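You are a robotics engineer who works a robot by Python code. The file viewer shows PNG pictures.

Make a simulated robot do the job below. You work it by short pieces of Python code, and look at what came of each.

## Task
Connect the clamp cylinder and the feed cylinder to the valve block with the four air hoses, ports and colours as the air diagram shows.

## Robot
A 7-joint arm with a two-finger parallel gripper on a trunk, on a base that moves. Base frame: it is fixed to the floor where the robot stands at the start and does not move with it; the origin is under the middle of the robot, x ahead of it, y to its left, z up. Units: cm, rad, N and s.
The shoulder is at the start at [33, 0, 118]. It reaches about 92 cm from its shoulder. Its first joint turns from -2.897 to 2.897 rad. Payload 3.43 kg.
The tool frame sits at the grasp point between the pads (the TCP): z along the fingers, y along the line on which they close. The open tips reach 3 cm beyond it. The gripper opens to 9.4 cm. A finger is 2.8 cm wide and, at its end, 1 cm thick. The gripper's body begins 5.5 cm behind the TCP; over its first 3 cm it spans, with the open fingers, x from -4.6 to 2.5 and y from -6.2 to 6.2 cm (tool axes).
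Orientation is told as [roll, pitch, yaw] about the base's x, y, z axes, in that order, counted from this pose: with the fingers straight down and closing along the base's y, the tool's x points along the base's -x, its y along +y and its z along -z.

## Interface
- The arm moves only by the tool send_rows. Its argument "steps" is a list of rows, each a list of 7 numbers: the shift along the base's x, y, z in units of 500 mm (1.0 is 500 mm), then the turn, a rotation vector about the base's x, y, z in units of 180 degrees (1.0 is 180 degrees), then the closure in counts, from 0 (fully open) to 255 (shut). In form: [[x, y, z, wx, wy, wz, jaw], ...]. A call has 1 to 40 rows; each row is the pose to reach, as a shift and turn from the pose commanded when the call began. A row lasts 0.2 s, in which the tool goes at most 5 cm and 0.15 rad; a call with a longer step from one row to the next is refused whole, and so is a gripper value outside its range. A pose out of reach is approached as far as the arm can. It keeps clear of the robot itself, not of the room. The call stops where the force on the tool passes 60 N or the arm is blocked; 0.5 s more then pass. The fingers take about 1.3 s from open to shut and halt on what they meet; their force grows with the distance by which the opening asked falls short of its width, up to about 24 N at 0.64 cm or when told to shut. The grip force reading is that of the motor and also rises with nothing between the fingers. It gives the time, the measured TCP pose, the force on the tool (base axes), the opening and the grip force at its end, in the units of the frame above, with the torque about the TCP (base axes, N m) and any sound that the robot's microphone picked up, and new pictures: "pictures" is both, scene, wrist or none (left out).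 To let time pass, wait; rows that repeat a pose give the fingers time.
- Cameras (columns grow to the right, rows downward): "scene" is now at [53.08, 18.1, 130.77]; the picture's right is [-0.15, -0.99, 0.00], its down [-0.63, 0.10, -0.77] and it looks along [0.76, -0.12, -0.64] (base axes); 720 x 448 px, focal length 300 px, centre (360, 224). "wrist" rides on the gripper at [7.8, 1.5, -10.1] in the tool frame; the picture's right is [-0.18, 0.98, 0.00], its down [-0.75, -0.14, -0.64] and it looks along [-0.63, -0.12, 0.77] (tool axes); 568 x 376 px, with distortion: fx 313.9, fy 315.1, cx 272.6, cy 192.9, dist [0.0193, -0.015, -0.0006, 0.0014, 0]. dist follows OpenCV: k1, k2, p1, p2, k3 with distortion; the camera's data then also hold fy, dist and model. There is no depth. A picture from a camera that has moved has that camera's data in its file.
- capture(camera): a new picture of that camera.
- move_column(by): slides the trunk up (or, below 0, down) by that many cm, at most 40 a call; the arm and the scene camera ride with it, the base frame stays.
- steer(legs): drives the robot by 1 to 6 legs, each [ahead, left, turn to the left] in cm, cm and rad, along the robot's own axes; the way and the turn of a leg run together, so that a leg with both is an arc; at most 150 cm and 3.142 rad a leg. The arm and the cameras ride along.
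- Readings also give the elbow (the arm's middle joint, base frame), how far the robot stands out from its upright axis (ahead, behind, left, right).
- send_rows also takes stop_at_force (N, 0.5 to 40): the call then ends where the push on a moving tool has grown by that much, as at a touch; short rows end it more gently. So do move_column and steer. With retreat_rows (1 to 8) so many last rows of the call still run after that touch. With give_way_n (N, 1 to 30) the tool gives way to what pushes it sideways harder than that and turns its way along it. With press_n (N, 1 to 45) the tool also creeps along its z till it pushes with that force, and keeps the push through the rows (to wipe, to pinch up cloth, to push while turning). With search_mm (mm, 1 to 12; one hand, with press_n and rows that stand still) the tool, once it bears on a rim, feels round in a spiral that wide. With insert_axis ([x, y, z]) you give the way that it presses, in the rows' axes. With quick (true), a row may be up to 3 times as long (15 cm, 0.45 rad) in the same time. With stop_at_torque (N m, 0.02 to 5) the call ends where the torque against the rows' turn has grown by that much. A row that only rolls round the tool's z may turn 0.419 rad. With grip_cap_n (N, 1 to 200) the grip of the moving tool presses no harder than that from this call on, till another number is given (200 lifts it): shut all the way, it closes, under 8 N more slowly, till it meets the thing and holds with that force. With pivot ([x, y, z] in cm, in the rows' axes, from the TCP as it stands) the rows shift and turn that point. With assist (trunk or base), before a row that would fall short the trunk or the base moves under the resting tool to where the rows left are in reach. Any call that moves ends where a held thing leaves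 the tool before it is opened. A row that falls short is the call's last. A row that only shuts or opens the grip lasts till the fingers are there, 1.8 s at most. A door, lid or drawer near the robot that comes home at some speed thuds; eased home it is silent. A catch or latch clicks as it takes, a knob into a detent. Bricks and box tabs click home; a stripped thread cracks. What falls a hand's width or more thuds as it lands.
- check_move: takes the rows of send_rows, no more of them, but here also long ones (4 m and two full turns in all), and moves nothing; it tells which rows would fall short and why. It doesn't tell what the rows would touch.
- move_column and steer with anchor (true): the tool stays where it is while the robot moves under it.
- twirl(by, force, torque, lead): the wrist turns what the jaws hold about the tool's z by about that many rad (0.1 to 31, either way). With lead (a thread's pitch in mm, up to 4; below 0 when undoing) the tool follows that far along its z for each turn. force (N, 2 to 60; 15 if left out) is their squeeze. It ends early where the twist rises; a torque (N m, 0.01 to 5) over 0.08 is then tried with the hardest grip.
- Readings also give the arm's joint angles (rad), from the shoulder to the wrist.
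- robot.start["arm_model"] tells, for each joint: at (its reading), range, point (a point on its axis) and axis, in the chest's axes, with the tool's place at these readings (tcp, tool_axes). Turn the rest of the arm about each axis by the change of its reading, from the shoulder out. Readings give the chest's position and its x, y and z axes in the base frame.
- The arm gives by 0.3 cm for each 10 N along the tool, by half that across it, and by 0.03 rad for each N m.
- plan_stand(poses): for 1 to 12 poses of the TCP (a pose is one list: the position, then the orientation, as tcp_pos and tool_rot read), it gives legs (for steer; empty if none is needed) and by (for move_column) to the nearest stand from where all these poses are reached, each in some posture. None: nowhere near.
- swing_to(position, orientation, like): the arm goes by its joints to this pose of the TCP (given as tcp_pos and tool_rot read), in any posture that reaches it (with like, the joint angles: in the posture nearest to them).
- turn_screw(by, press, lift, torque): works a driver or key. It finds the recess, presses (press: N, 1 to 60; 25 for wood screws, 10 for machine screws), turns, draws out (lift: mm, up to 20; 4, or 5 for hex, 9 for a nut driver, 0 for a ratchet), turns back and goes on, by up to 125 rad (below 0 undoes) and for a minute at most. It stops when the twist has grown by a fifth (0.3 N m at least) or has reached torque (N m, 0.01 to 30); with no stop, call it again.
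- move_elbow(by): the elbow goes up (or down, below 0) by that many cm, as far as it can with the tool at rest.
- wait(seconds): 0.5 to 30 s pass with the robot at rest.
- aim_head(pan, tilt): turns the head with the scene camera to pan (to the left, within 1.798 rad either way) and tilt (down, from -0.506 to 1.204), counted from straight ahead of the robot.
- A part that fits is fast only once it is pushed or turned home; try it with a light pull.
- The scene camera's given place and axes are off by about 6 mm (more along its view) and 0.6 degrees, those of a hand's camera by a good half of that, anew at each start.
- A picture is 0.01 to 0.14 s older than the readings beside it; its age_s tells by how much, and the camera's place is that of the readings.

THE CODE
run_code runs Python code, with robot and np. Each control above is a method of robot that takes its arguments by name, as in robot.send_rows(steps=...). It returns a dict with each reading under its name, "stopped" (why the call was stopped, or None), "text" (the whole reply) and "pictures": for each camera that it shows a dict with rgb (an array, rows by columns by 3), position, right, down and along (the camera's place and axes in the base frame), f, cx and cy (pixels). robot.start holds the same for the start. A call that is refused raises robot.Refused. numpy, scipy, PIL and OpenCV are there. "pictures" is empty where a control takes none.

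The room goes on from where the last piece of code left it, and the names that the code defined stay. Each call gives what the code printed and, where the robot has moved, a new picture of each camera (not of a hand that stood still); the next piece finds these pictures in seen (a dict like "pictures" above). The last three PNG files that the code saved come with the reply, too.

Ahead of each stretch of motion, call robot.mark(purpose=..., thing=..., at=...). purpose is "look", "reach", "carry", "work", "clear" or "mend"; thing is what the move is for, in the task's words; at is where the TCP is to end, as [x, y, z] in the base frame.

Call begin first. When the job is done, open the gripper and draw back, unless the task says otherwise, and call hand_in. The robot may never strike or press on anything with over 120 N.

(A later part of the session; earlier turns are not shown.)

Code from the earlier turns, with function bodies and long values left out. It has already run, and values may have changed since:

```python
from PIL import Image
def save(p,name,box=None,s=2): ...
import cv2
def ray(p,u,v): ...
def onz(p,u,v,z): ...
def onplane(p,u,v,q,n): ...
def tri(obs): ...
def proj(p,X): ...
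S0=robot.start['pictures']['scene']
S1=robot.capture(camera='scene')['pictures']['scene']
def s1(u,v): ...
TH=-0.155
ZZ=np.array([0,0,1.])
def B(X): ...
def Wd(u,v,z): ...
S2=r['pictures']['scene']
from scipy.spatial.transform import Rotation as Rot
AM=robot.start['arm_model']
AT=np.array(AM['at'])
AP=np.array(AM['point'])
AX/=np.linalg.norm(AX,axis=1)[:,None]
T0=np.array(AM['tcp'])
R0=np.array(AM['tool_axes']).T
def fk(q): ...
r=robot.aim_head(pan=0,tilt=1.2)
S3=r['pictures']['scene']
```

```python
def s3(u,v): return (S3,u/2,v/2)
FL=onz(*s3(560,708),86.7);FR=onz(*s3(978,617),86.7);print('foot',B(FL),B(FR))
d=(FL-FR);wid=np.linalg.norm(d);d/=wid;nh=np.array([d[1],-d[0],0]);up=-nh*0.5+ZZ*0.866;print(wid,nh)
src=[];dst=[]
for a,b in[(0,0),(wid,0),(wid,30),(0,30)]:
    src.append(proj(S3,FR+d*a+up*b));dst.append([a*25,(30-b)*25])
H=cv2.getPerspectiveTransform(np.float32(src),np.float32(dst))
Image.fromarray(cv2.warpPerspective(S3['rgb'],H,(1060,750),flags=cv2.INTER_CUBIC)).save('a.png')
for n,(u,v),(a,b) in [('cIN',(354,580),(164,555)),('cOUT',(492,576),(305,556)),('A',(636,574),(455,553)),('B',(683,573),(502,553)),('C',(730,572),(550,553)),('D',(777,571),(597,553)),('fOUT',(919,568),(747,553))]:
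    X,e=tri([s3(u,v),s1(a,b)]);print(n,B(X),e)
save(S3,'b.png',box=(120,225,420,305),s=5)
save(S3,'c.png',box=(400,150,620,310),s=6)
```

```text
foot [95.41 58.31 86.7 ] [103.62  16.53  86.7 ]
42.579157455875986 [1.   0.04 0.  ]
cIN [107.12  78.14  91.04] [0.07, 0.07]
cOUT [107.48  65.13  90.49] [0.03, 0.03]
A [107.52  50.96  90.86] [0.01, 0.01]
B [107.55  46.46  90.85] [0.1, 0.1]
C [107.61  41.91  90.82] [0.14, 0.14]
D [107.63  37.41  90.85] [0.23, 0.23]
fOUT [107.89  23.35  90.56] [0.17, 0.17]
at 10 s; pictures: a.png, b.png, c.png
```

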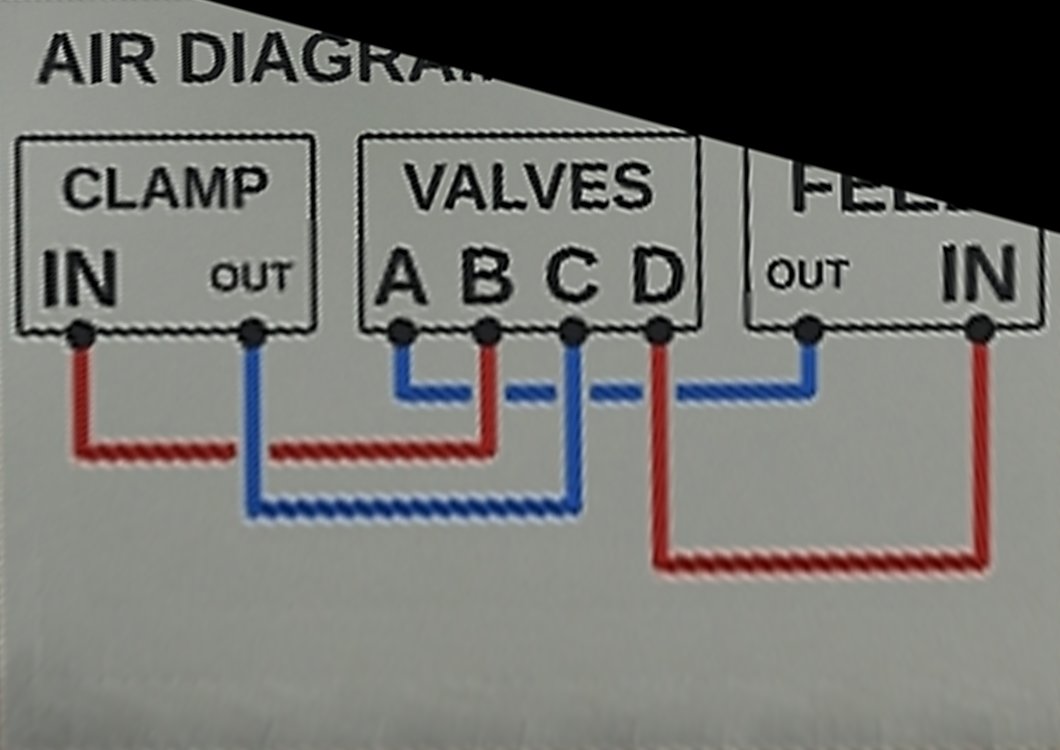

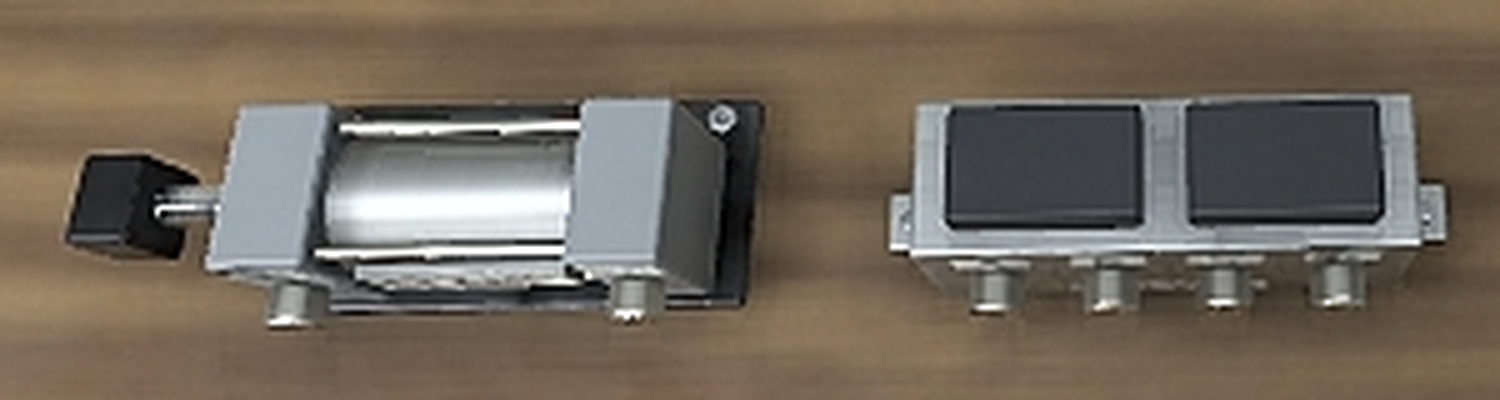

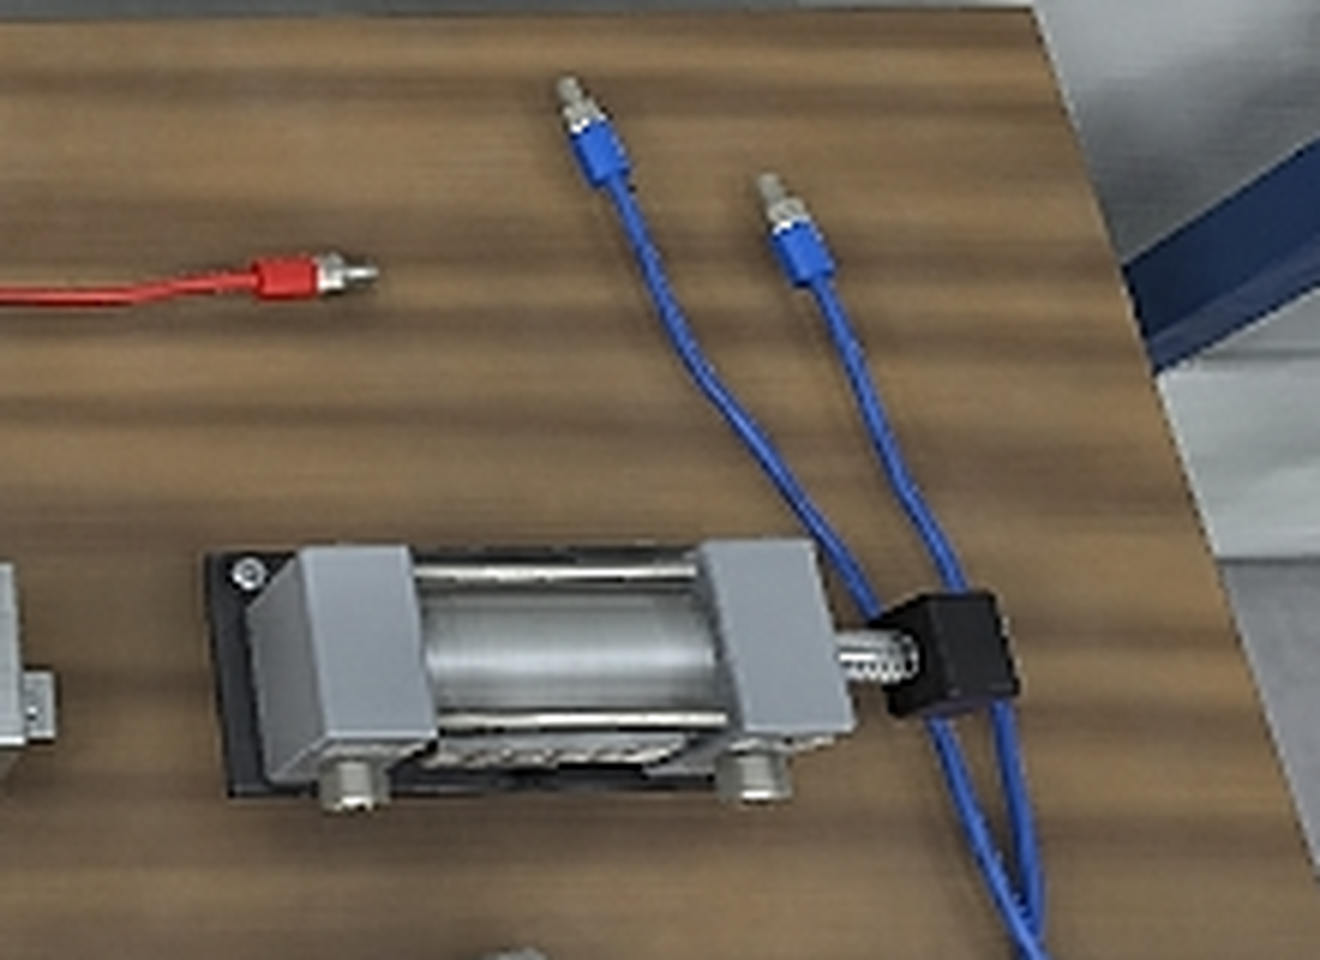

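```python
W3=seen['wrist']
save(S3,'a.png',box=(530,260,670,448),s=6)
save(S2,'b.png',box=(420,60,530,220),s=7)
save(W3,'c.png',box=(340,0,568,150),s=6)
print('wall',B(onz(S2,1070/2,320/2,0)),B(onz(*s3(1280,487),0)),B(onz(*s3(150,504),0)))
for n,(u,v) in dict(BaTip=(567,78),BaG0=(588,127),BaRear=(610,181),BbTip=(767,175),BbG0=(791,228),BbRear=(813,282),Rtip=(379,273),RG0=(318,275),Rrear=(256,279)).items():
    print(n,B(onz(S3,400+u/6,150+v/6,87.4)))
print('knob',[B(onz(S3,400+u/6,150+v/6,93.3)) for u,v in[(930,592),(995,592),(1017,692),(952,700)]])
print('Ba',[B(onz(S3,400+u/6,150+v/6,87))[:2] for u,v in[(690,350),(800,515),(870,612),(935,720),(1000,900)]])
print('Bb',[B(onz(S3,400+u/6,150+v/6,87))[:2] for u,v in[(905,490),(955,585),(1003,705),(1033,890)]])
```

```text
wall [144.65 -76.14   0.  ] [ 143.89 -103.74    0.  ] [141.41 189.84   0.  ]
BaTip [137.6    9.95  87.4 ]
BaG0 [135.32   9.49  87.4 ]
BaRear [132.86   9.05  87.4 ]
BbTip [133.09   2.8   87.4 ]
BbG0 [130.73   2.36  87.4 ]
BbRear [128.38   2.01  87.4 ]
Rtip [128.89  18.69  87.4 ]
RG0 [128.82  21.06  87.4 ]
Rrear [128.67  23.47  87.4 ]
knob [array([114.23,   4.5 ,  93.3 ]), array([114.22,   2.38,  93.3 ]), array([110.89,   2.53,  93.3 ]), array([110.65,   4.67,  93.3 ])]
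Ba [array([125.73,   7.08]), array([119.05,   4.32]), array([115.33,   2.59]), array([111.37,   1.2 ]), array([105.15,   0.49])]
Bb [array([120.  ,   0.21]), array([116.33,  -0.73]), array([111.89,  -1.34]), array([105.48,  -0.72])]
at 10 s; pictures: a.png, b.png, c.png
```

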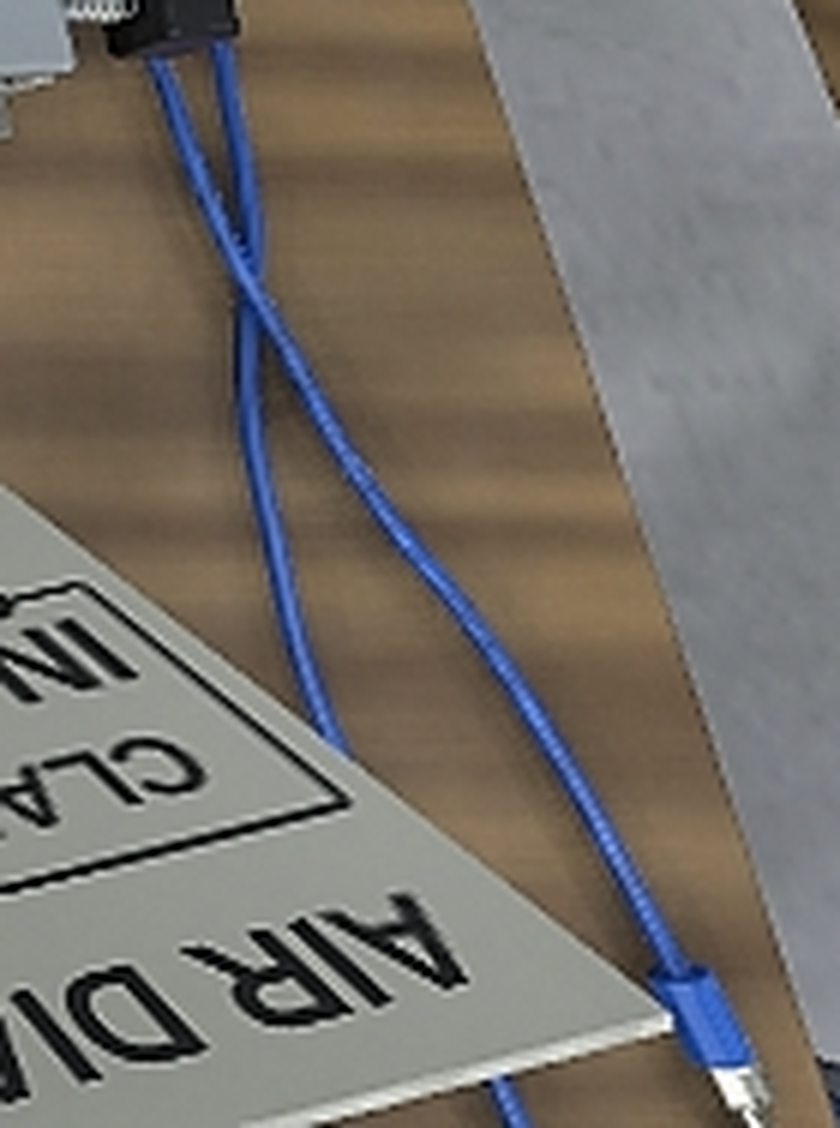

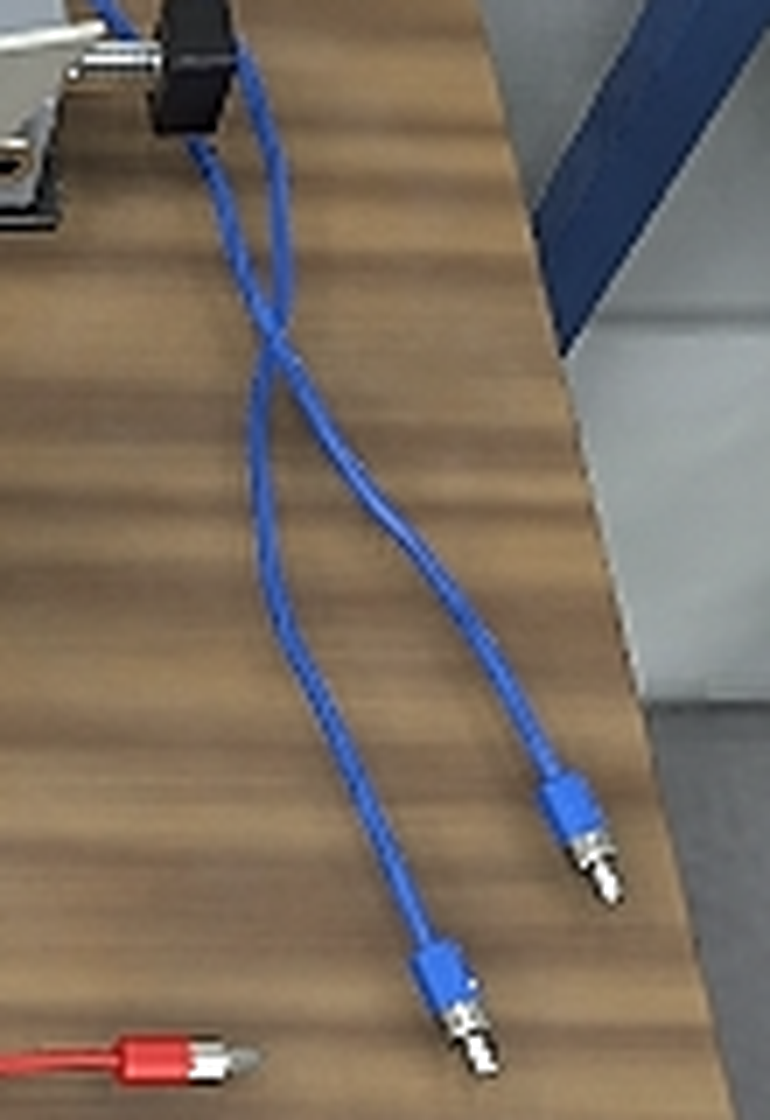

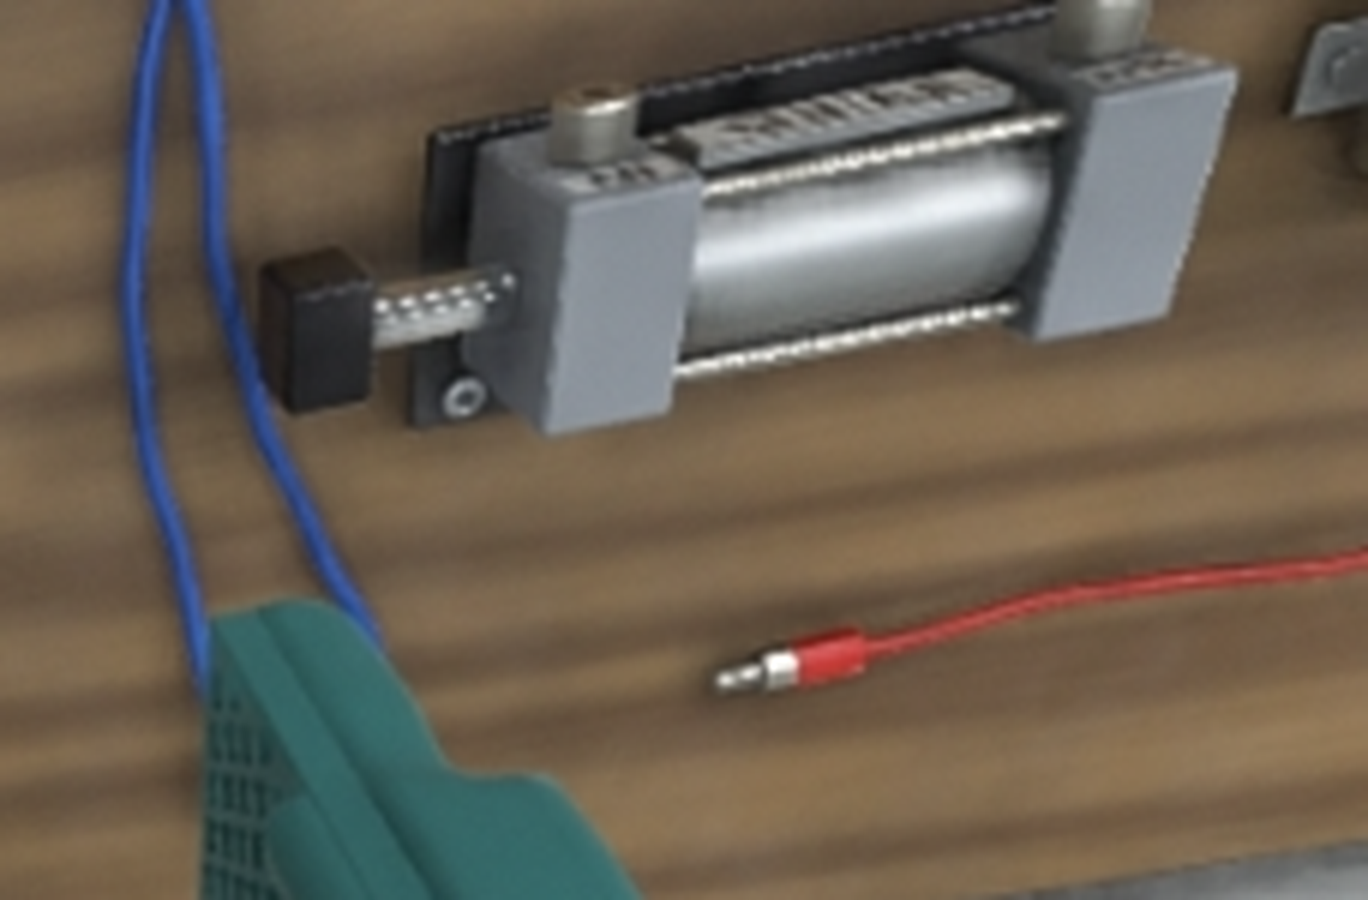

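```python
def linerow(p,v0,u=360,w=12):
    g=p['rgb'].astype(float).mean(2)[v0-w:v0+w,u-30:u+30].mean(1);g=np.median(g)-g;g[g<g.max()*.4]=0
    return v0-w+(g*np.arange(2*w)).sum()/g.sum()+.5
rows=[(S0,linerow(S0,67)),(S1,linerow(S1,144)),(S3,linerow(S3,64))]
A=[];b=[]
for p,v in rows:
    o,d=ray(p,360,v);o=B(o);d=B(d);A.append([d[2],-d[0]]);b.append(d[2]*o[0]-d[0]*o[2])
print('wall seam u,z',np.linalg.lstsq(np.array(A),np.array(b),rcond=None)[0])
RH=np.diag([-1.,1,-1])
def Rof(rpy): return Rot.from_euler('xyz',rpy).as_matrix()@RH
def RB(yaw=0,tilt=0,roll=0): return Rof([roll,tilt,TH+yaw])   # bench-relative yaw
ST={'r':r}
def state():
    return ST['r']
def cur():
    r=state();return np.array(r['tcp_pos'],float),Rof(r['tool_rot'])
def jaw(w): return float(np.clip(255*(1-w/9.4),0,255))
def show(r):
    print('stop:',r['stopped'],'| tcp(b)',B(r['tcp_pos']),'rot',np.round(np.array(r['tool_rot'])-[0,0,TH],3).tolist(),'F(b)',B(r['ft_force']),'T',B(r['wrist_torque']),'w',r['gripper_width'],'gf',r['grip_force'])
    print('   q',r['joint angles'],'elbow',B(r['elbow']),'chest',B(r['chest position']),'t',r['time_s'])
    for l in r['text'].split('\n'):
        if not l.startswith(('time_s','tcp_pos','tool_rot','ft_force','wrist_torque','gripper_width','grip_force','joint angles','elbow','trunk travel','robot x','stands out','chest ','head pan')): print('   >',l)
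from scipy.spatial.transform import Slerp
from scipy.interpolate import PchipInterpolator
def plan(way,j0,step=4.0,rstep=0.13,p0=None,R0_=None,ease=True):
    """way: list of (pos_bench, R, jaw). smooth path through them"""
    if p0 is None: p0,R0_=cur()
    P=[p0]+[Wd(*w[0]) for w in way];Rs=[R0_]+[w[1] for w in way];J=[j0]+[w[2] for w in way]
    s=[0]
    for i in range(1,len(P)):
        a=np.linalg.norm(Rot.from_matrix(Rs[i]@Rs[i-1].T).as_rotvec())
        s.append(s[-1]+max(np.linalg.norm(P[i]-P[i-1])/step,a/rstep,0.3))
    f=PchipInterpolator(s,np.array(P)) if len(P)>2 else (lambda t:P[0]+(P[1]-P[0])*t/s[-1])
    sl=Slerp(s,Rot.from_matrix(np.array(Rs)))
    n=int(np.ceil(s[-1]))
    while True:
        ts=np.linspace(0,s[-1],n+1)
        if ease and n>=4:
            w=np.r_[0.55,np.ones(n-1),0.55];ts=np.r_[0,np.cumsum(w)]/w.sum()*s[-1];ts[-1]=s[-1]
        pp=np.array([f(t) for t in ts]);RR=sl(np.clip(ts,0,s[-1]))
        if np.linalg.norm(np.diff(pp,axis=0),axis=1).max()<4.9 and (RR[1:]*RR[:-1].inv()).magnitude().max()<0.147: break
        n+=1
    rows=[]
    for t,p,R in list(zip(ts,pp,RR))[1:]:
        rv=Rot.from_matrix(R.as_matrix()@R0_.T).as_rotvec()
        rows.append([*((p-p0)/50),*(rv/np.pi),float(np.interp(t,s,J))])
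    return [[float(x) for x in row] for row in rows]
ST['jaw']=0.
def send(rows,**k):
    r=robot.send_rows(steps=rows,**k);ST['r']=r;ST['jaw']=rows[-1][6];show(r);return r
def go(way,step=4.0,rstep=0.13,**k):
    return send(plan(way,ST['jaw'],step,rstep),**k)
def chk(way,step=4.0):
    rows=plan(way,ST['jaw'],step);print(len(rows),'rows:',robot.check_move(steps=rows[:40])['text'])
way=[((112,-2,112),RB(0.05),jaw(6)),((131,8.7,97),RB(0.187),jaw(4)),((134.1,9.3,89.9),RB(0.187),jaw(4))]
chk(way)
```

```text
wall seam u,z [143.89 109.93]
18 rows: every row is in reach
at 10 s; pictures: scene, wrist
```

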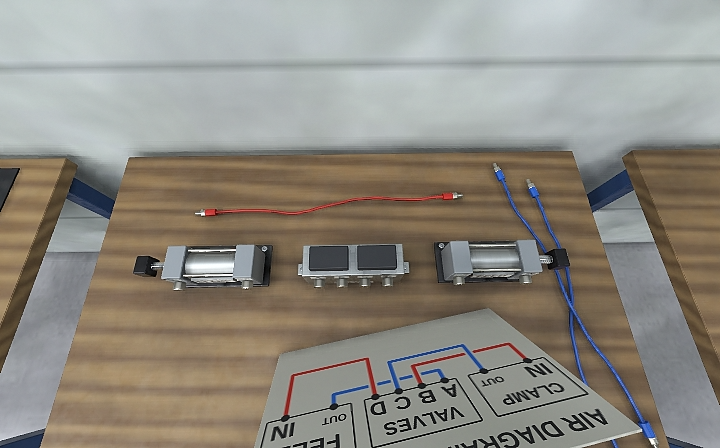

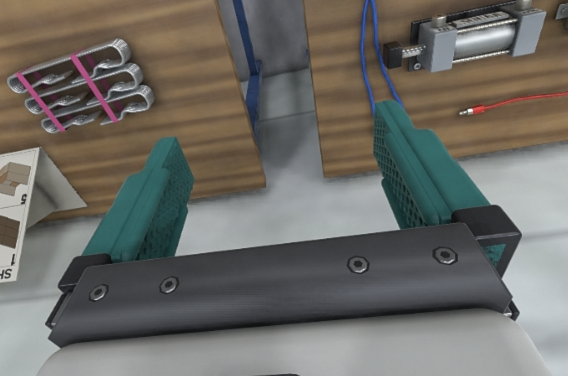

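```python
LOG=[]
def snap(tag=''):
    w=robot.capture(camera='wrist');s=robot.capture(camera='scene')
    W=w['pictures']['wrist'];S=s['pictures']['scene']
    LOG.append(dict(tag=tag,W=W,S=S,r={k:v for k,v in state().items() if k not in('pictures','text')}))
    return W,S
robot.mark(purpose="reach",thing="first blue hose, far plug",at=list(Wd(131,8.7,97)))
go([((116,-1,113),RB(0.08),jaw(6)),((131,8.7,97),RB(0.187),jaw(4))])
W,S=snap('Ba far pre')
save(W,'a.png',s=2.5);save(S,'b.png',s=2)
```

```text
stop: None | tcp(b) [130.95   8.54  97.09] rot [0.003, 0.002, 0.185] F(b) [-0.43  0.14  0.3 ] T [-0.02  0.01  0.  ] w 4.01 gf 0.1
   q [-0.436, 1.241, 1.787, 1.251, -1.314, -1.274, -1.08] elbow [113.77  34.61 128.3 ] chest [ 80.67  23.5  140.86] t 14.7
   > joints allow a turn about the tool's z of: [4.014, -1.92]
at 15 s; pictures: scene, wrist, a.png, b.png
```

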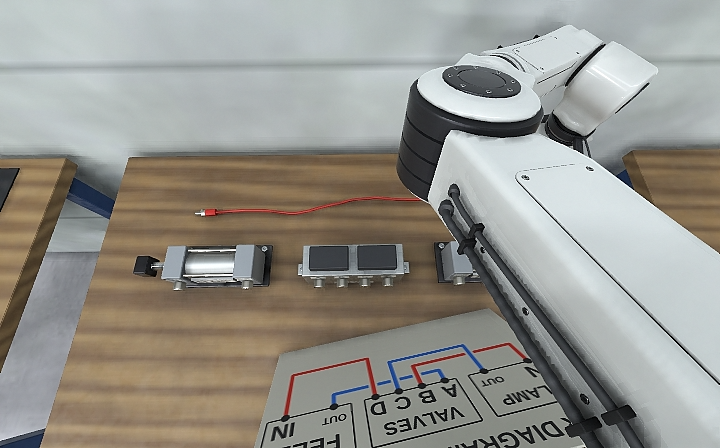

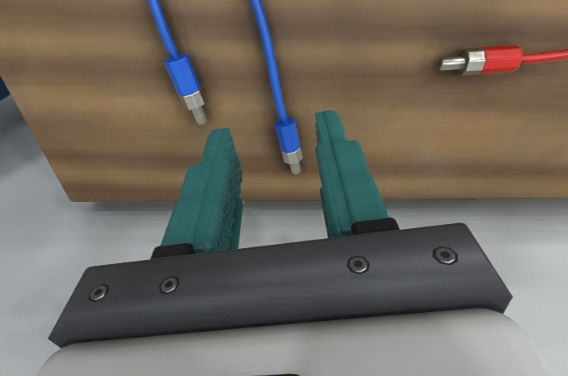

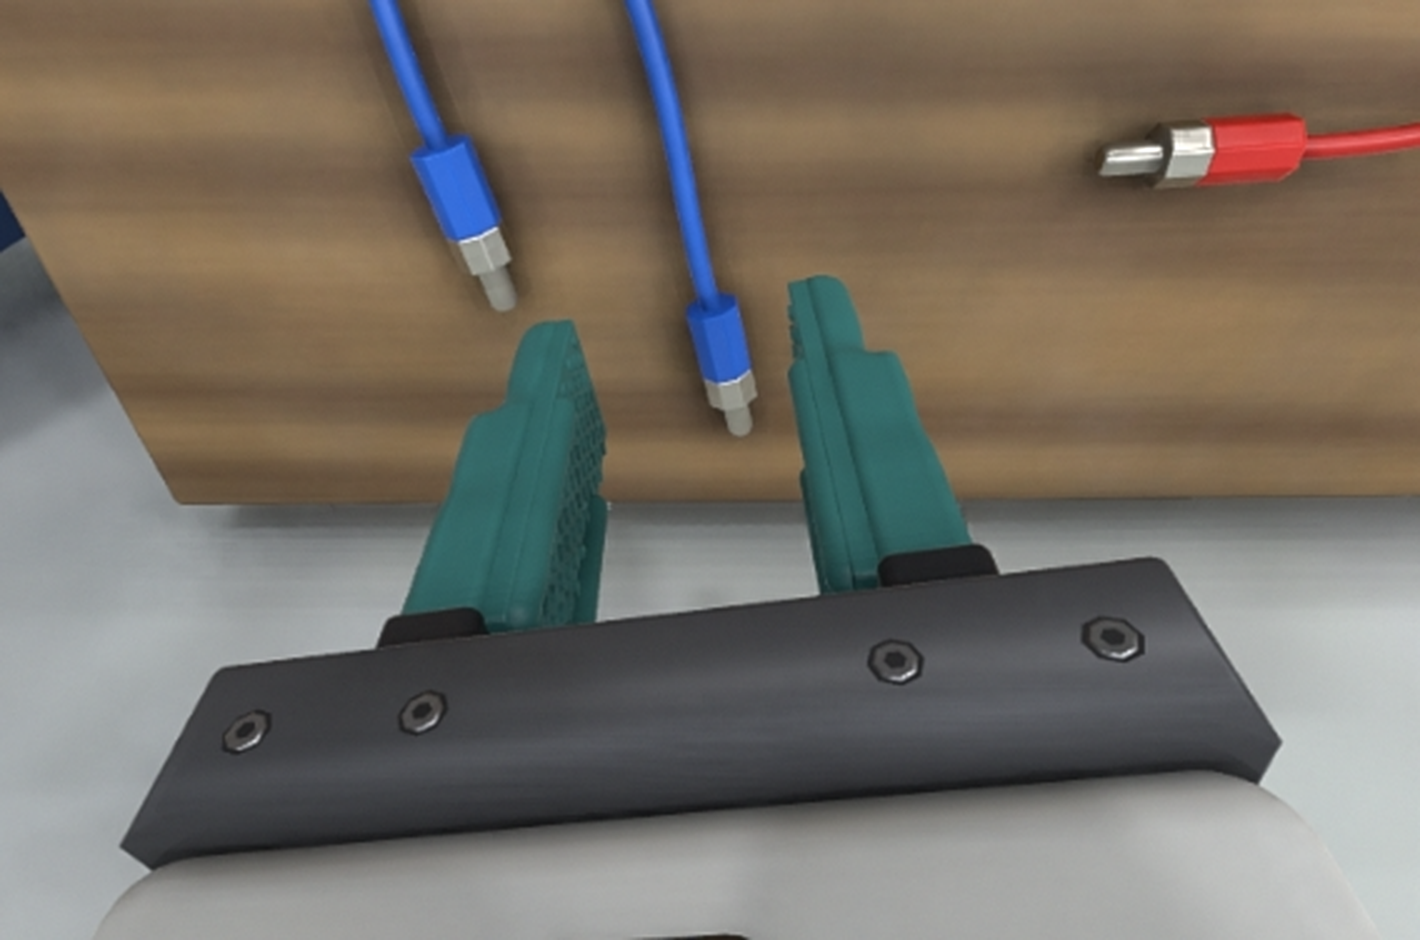

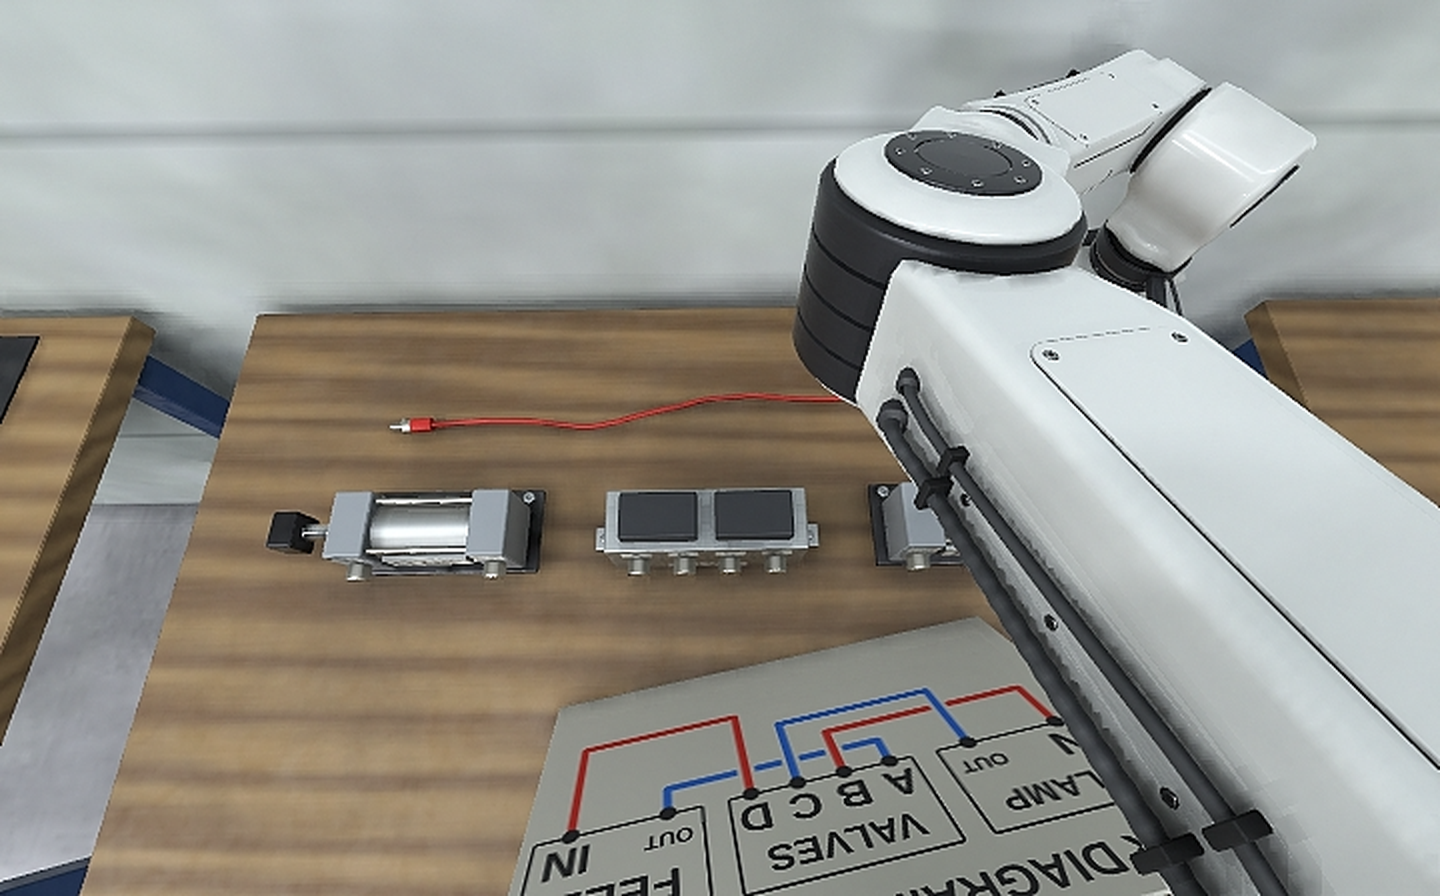

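```python
def armpts(r):
    t,R,p,a=fk(np.array(r['joint angles']));C=np.array(r['chest axes']).T;c=np.array(r['chest position'])
    return c+C@t,(c+p@C.T),a@C.T
print(state()['chest axes'])
t,p,a=armpts(state());print(B(t),[B(x) for x in p],B(a[5]))
fe=p[5]-6.46*a[5];print('forearm end',B(fe))
im=cv2.resize(S['rgb'],None,fx=4,fy=4,interpolation=cv2.INTER_CUBIC)
e1=np.cross(a[5],ZZ);e1/=np.linalg.norm(e1);e2=np.cross(a[5],e1)
for off,col in[(0,(255,0,0)),(-3.5,(0,200,0)),(-9.5,(0,0,255))]:
    pts=np.int32([proj(S,p[5]+off*a[5]+4*(e1*np.cos(k)+e2*np.sin(k)))*4 for k in np.linspace(0,6.283,40)])
    cv2.polylines(im,[pts],True,col,1)
Image.fromarray(im[0:720,1800:2880]).save('a.png')
save(W,'b.png',box=(150,30,350,190),s=7)
save(W,'c.png',box=(420,25,560,95),s=10)
```

```text
[[0.9872, -0.1597, -0.0002], [0.1597, 0.9872, -0.0001], [0.0002, 0.0, 1.0]]
[131.06   8.63  97.02] [array([ 80.65,  23.51, 150.89]), array([ 80.65,  23.5 , 140.89]), array([ 90.22,  27.89, 137.28]), array([113.84,  34.71, 128.11]), array([122.79,  29.34, 124.09]), array([131.11,   8.61, 117.52]), array([131.09,   8.61, 110.52])] [-0.78 -0.63  0.  ]
forearm end [136.15  12.65 117.51]
at 15 s; pictures: a.png, b.png, c.png
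```

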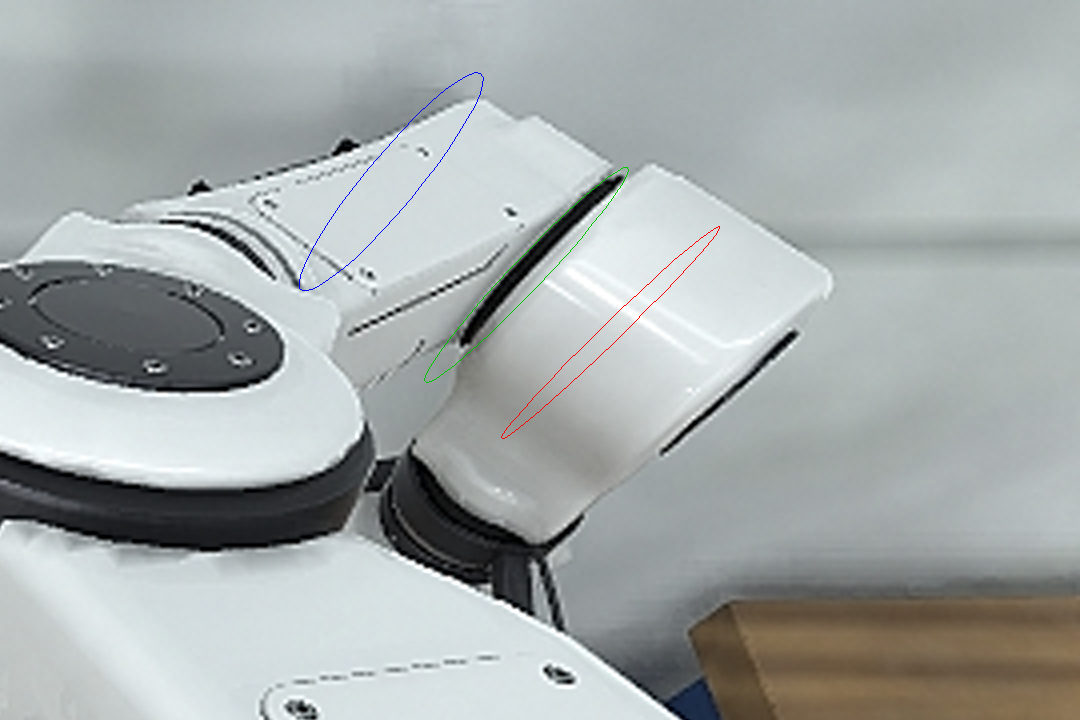

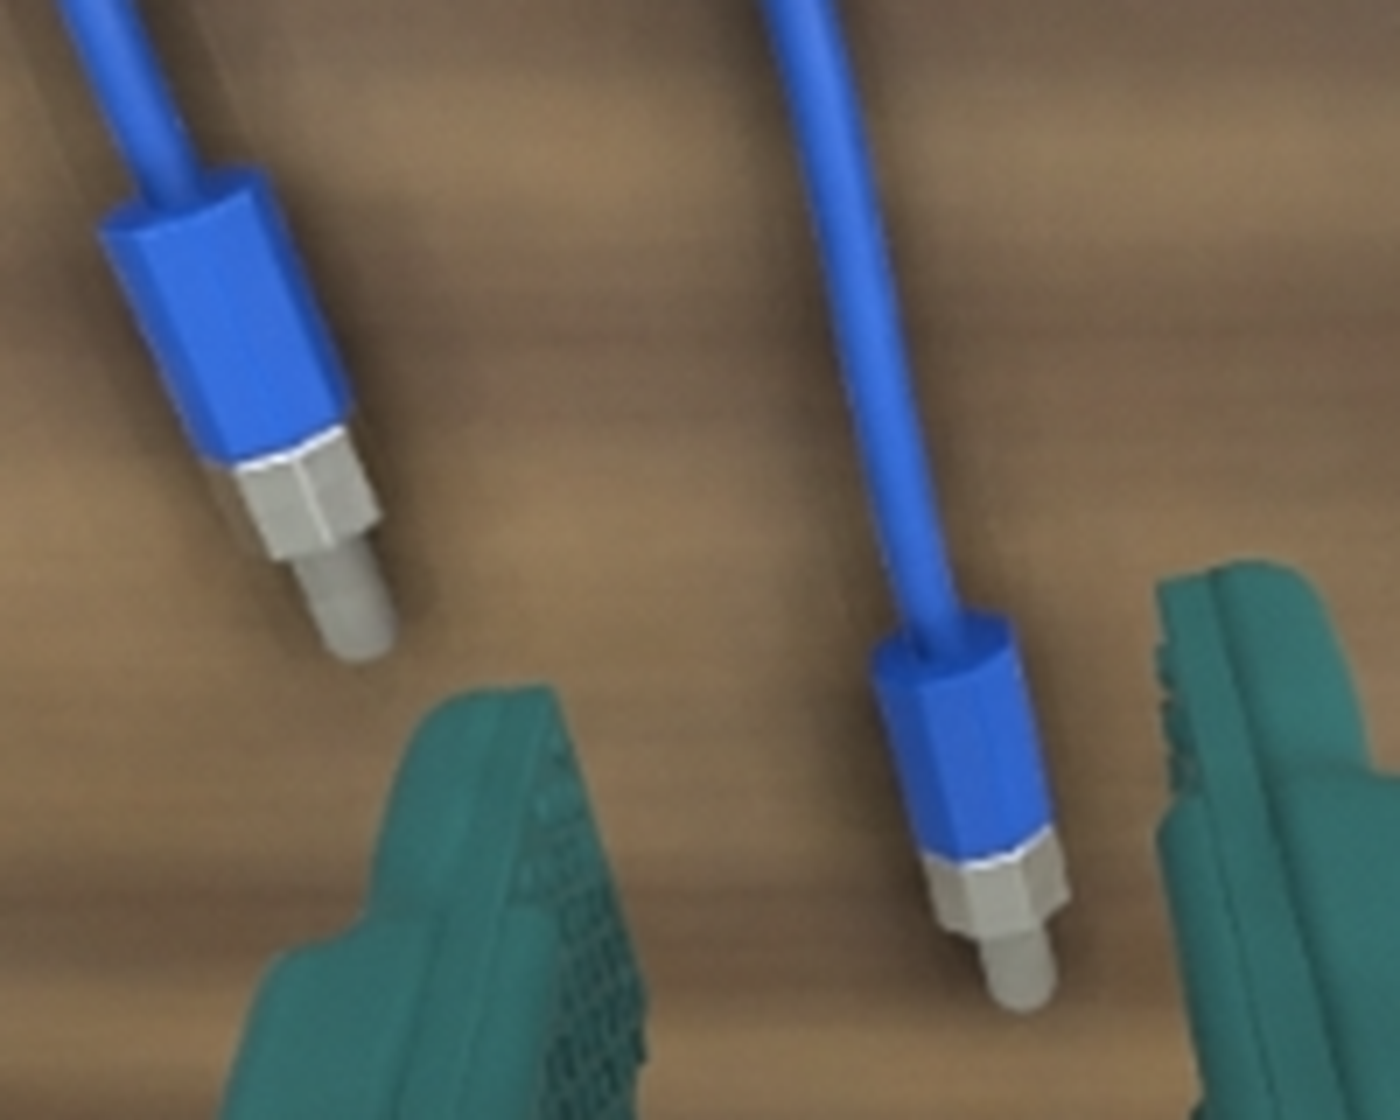

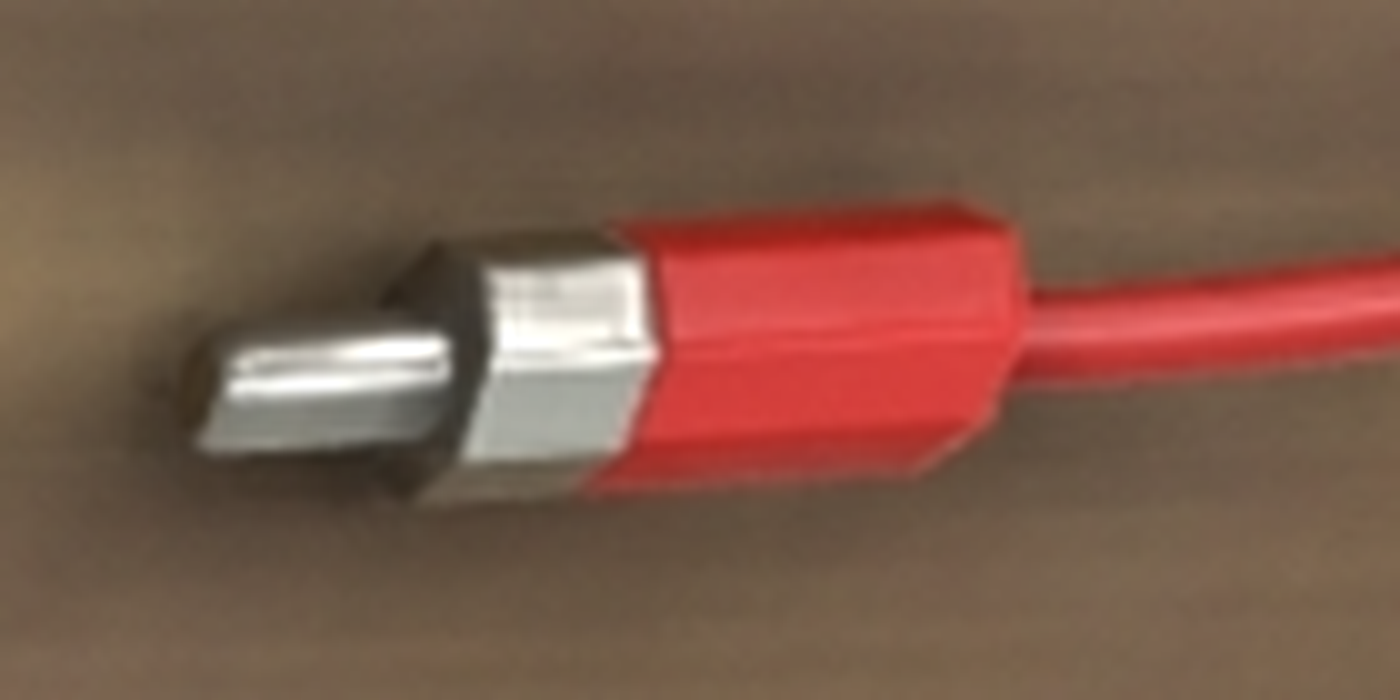

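```python
def wb(u,v): return (W,150+u/7-.5,30+v/7-.5)
def wc(u,v): return (W,420+u/10-.5,25+v/10-.5)
def sc(u,v): return (S3,400+u/6,150+v/6)
def w3(u,v): return (W3,340+u/6-.5,v/6-.5)
for n,o in dict(BaTip=[wb(1020,988),sc(568,83)],BaRear=[wb(938,640),sc(610,181)],BbTip=[wb(360,645),sc(768,180)],BbRear=[wb(180,195),sc(813,282)],Rtip=[wc(208,388),sc(377,273)],Rtip2=[wc(208,388),w3(716,682)],Rrear=[wc(950,342),w3(858,650)]).items():
    X,e=tri(o);print(n,B(X),e,B(onz(*o[0],87.3)))
p0,Rt=cur()
def tool(X,st=None):
    p,R=(cur() if st is None else st);return R.T@(np.array(X)-p)
print('cam in tool',tool(W['position']))
for n,(u,v),y in [('L',(553,686),-2.0),('R',(1158,583),2.0)]:
    print(n,tool(onplane(*wb(u,v),p0+Rt[:,2]*3,Rt[:,2])))
```

```text
BaTip [137.01  10.23  87.93] [0.01, 0.01] [137.45  10.29  87.3 ]
BaRear [132.82   9.25  87.82] [0.17, 0.17] [133.28   9.29  87.3 ]
BbTip [131.89   4.19  89.61] [0.24, 0.24] [133.34   3.62  87.3 ]
BbRear [128.43   2.75  88.23] [0.49, 0.49] [129.15   2.69  87.3 ]
Rtip [129.31  18.68  87.13] [0.26, 0.26] [129.52  18.69  87.3 ]
Rtip2 [129.96  19.44  85.88] [0.02, 0.02] [129.52  18.69  87.3 ]
Rrear [129.74  24.2   85.73] [0.01, 0.01] [129.26  23.03  87.3 ]
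cam in tool [ 7.53  1.44 -9.92]
L [ 1.13 -1.84  3.  ]
R [1.12 2.1  3.  ]
at 15 s; pictures: none, as the robot has not moved
```

```python
robot.mark(purpose="reach",thing="first blue hose, far plug",at=list(Wd(134.2,9.5,89.7)))
Wa=W
go([((133.6,9.4,92.2),RB(0.225),jaw(3.2))],step=2.5)
W,S=snap('Ba far pre2')
t,p,a=armpts(state());c=p[5]-9.5*a[5];print('link5 max u',B(c)[0]+3.3*np.sqrt(1-B(a[5])[0]**2))
save(W,'b.png',box=(180,70,380,230),s=7)
```

```text
stop: None | tcp(b) [133.69   9.35  92.26] rot [-0.004, -0.004, 0.229] F(b) [-0.27 -0.24  0.4 ] T [-0.03 -0.02  0.  ] w 3.46 gf 0.0
   q [-0.38, 1.157, 1.763, 1.037, -1.292, -1.203, -0.983] elbow [113.37  32.49 125.46] chest [ 80.67  23.5  140.86] t 16.2
   > joints allow a turn about the tool's z of: [4.014, -2.094]
link5 max u 142.44271371619433
at 16 s; pictures: scene, wrist, b.png
```

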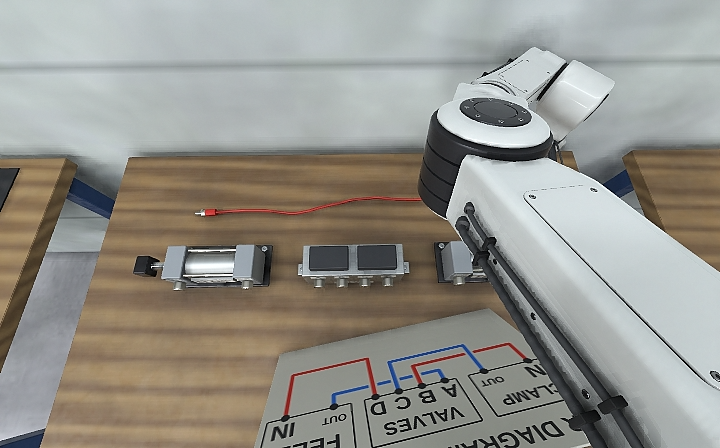

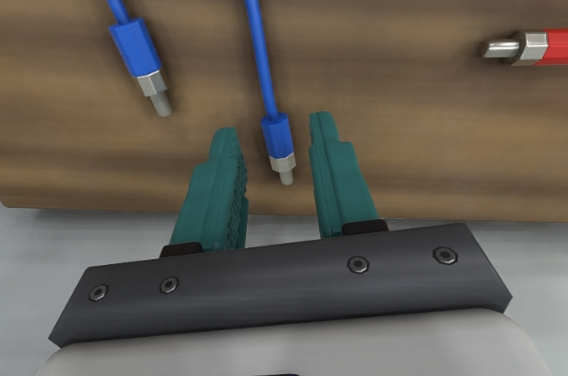

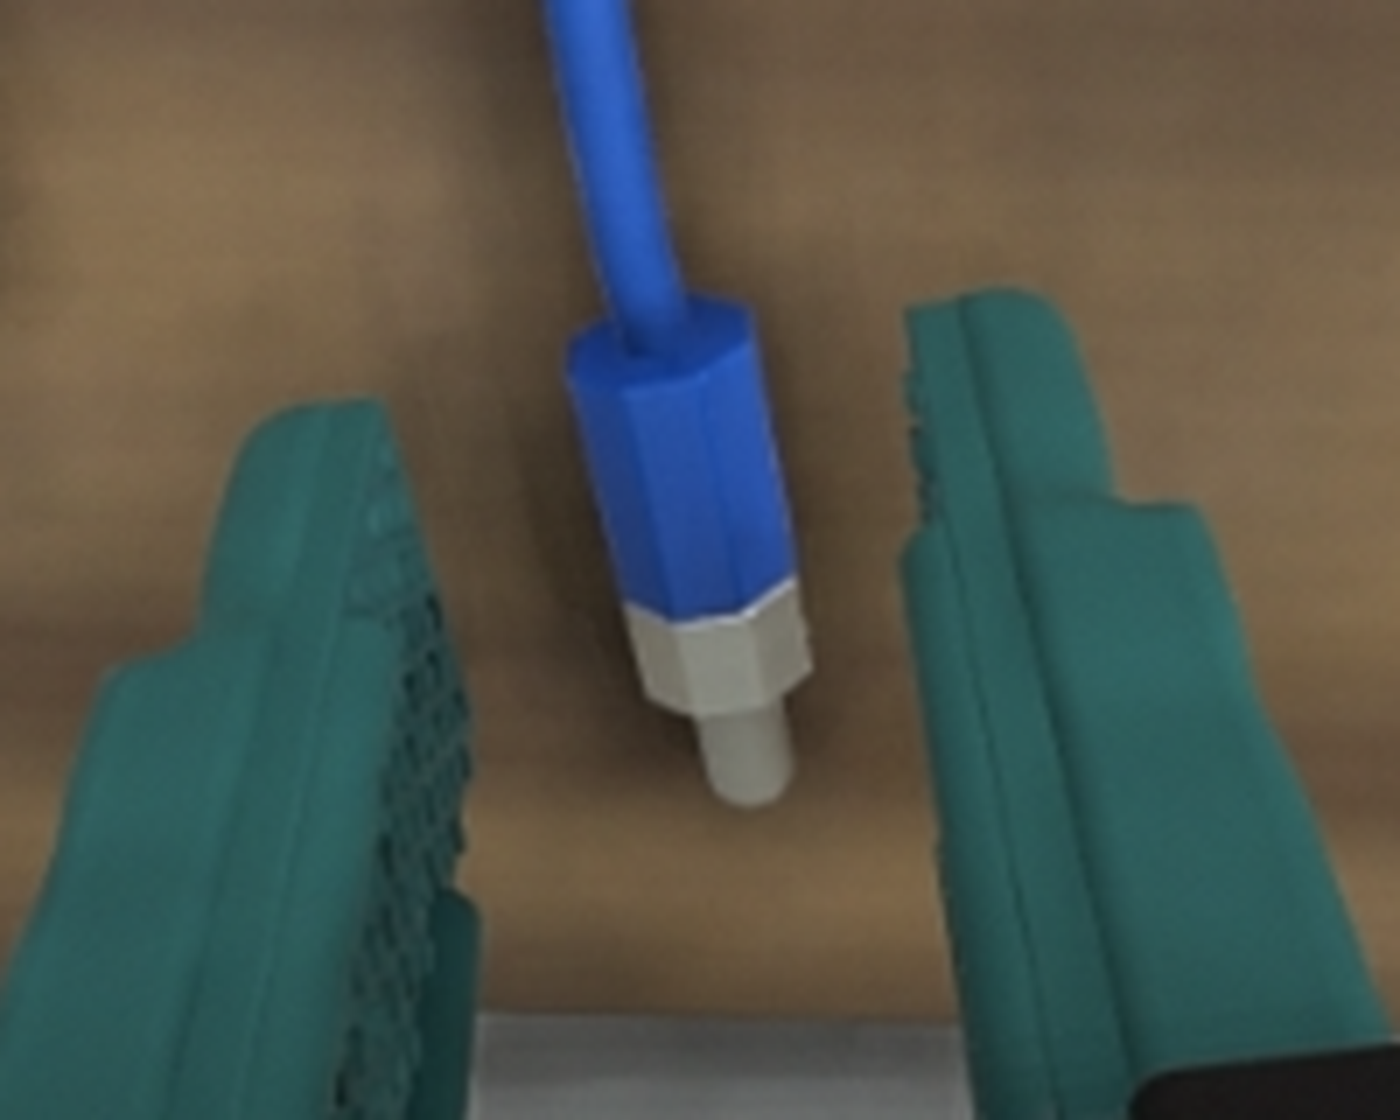

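```python
Wb=W
save(Wb,'a.png',box=(90,0,210,130),s=8);save(Wb,'c.png',box=(468,15,568,85),s=10)
def corner(p,u,v,w=3):
    g=cv2.cvtColor(p['rgb'],cv2.COLOR_RGB2GRAY).astype(np.float32)
    c=np.float32([[[u,v]]]);cv2.cornerSubPix(g,c,(w,w),(-1,-1),(3,40,0.001));return c.ravel()
# direct alignment: find the plane height that best maps picture a onto picture b
def warp_plane(pa,pb,z,mask):
    vv,uu=np.nonzero(mask)
    K=np.array([[pb['f'],0,pb['cx']],[0,pb['fy'],pb['cy']],[0,0,1.]])
    xy=cv2.undistortPoints(np.stack([uu,vv],1).astype(float)[:,None],K,np.array(pb['dist']))[:,0]
    d=xy[:,:1]*pb['right']+xy[:,1:]*pb['down']+pb['along'];X=pb['position']+d*((z-pb['position'][2])/d[:,2:])
    Y=X-pa['position'];c=np.stack([Y@pa['right'],Y@pa['down'],Y@pa['along']],1)
    uv=cv2.projectPoints(c,np.zeros(3),np.zeros(3),K,np.array(pa['dist']))[0][:,0]
    return uv,(vv,uu)
from scipy.ndimage import map_coordinates
for name,sl in dict(Bb=np.s_[5:125,100:185],R=np.s_[22:72,475:566],Ba=np.s_[60:190,250:305]).items():
    m=np.zeros((376,568),bool);m[sl]=1;best=[]
    for z in np.arange(85,89.5,0.1):
        uv,(vv,uu)=warp_plane(Wa,Wb,z,m)
        A=np.stack([map_coordinates(Wa['rgb'][...,k].astype(float),[uv[:,1],uv[:,0]],order=1) for k in range(3)],1);Bv=Wb['rgb'][vv,uu].astype(float)
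        A-=A.mean(0);Bv-=Bv.mean(0);best.append(((A*Bv).sum()/np.sqrt((A*A).sum()*(Bv*Bv).sum()),z))
    print(name,max(best))
for z in (86.5,87,87.3,87.6):
    t=onz(Wb,180+750/7-.5,70+775/7-.5,z);e=onz(Wb,180+660/7-.5,70+335/7-.5,z);print(z,B(t),B(e),np.linalg.norm(t-e),np.arctan2(*(B(t)-B(e))[1::-1]))
```

```text
Bb (np.float64(0.9625531064720164), np.float64(86.39999999999992))
R (np.float64(0.9576379449033191), np.float64(86.59999999999991))
Ba (np.float64(0.979930119247892), np.float64(85.89999999999995))
86.5 [137.94  10.39  86.5 ] [133.68   9.38  86.5 ] 4.372588298581785 0.23163146736133622
87 [137.55  10.34  87.  ] [133.43   9.37  87.  ] 4.232799670110496 0.2316314673613371
87.3 [137.32  10.32  87.3 ] [133.28   9.36  87.3 ] 4.148926493027727 0.23163146736133663
87.6 [137.08  10.29  87.6 ] [133.13   9.36  87.6 ] 4.06505331594496 0.2316314673613354
at 16 s; pictures: a.png, c.png
```

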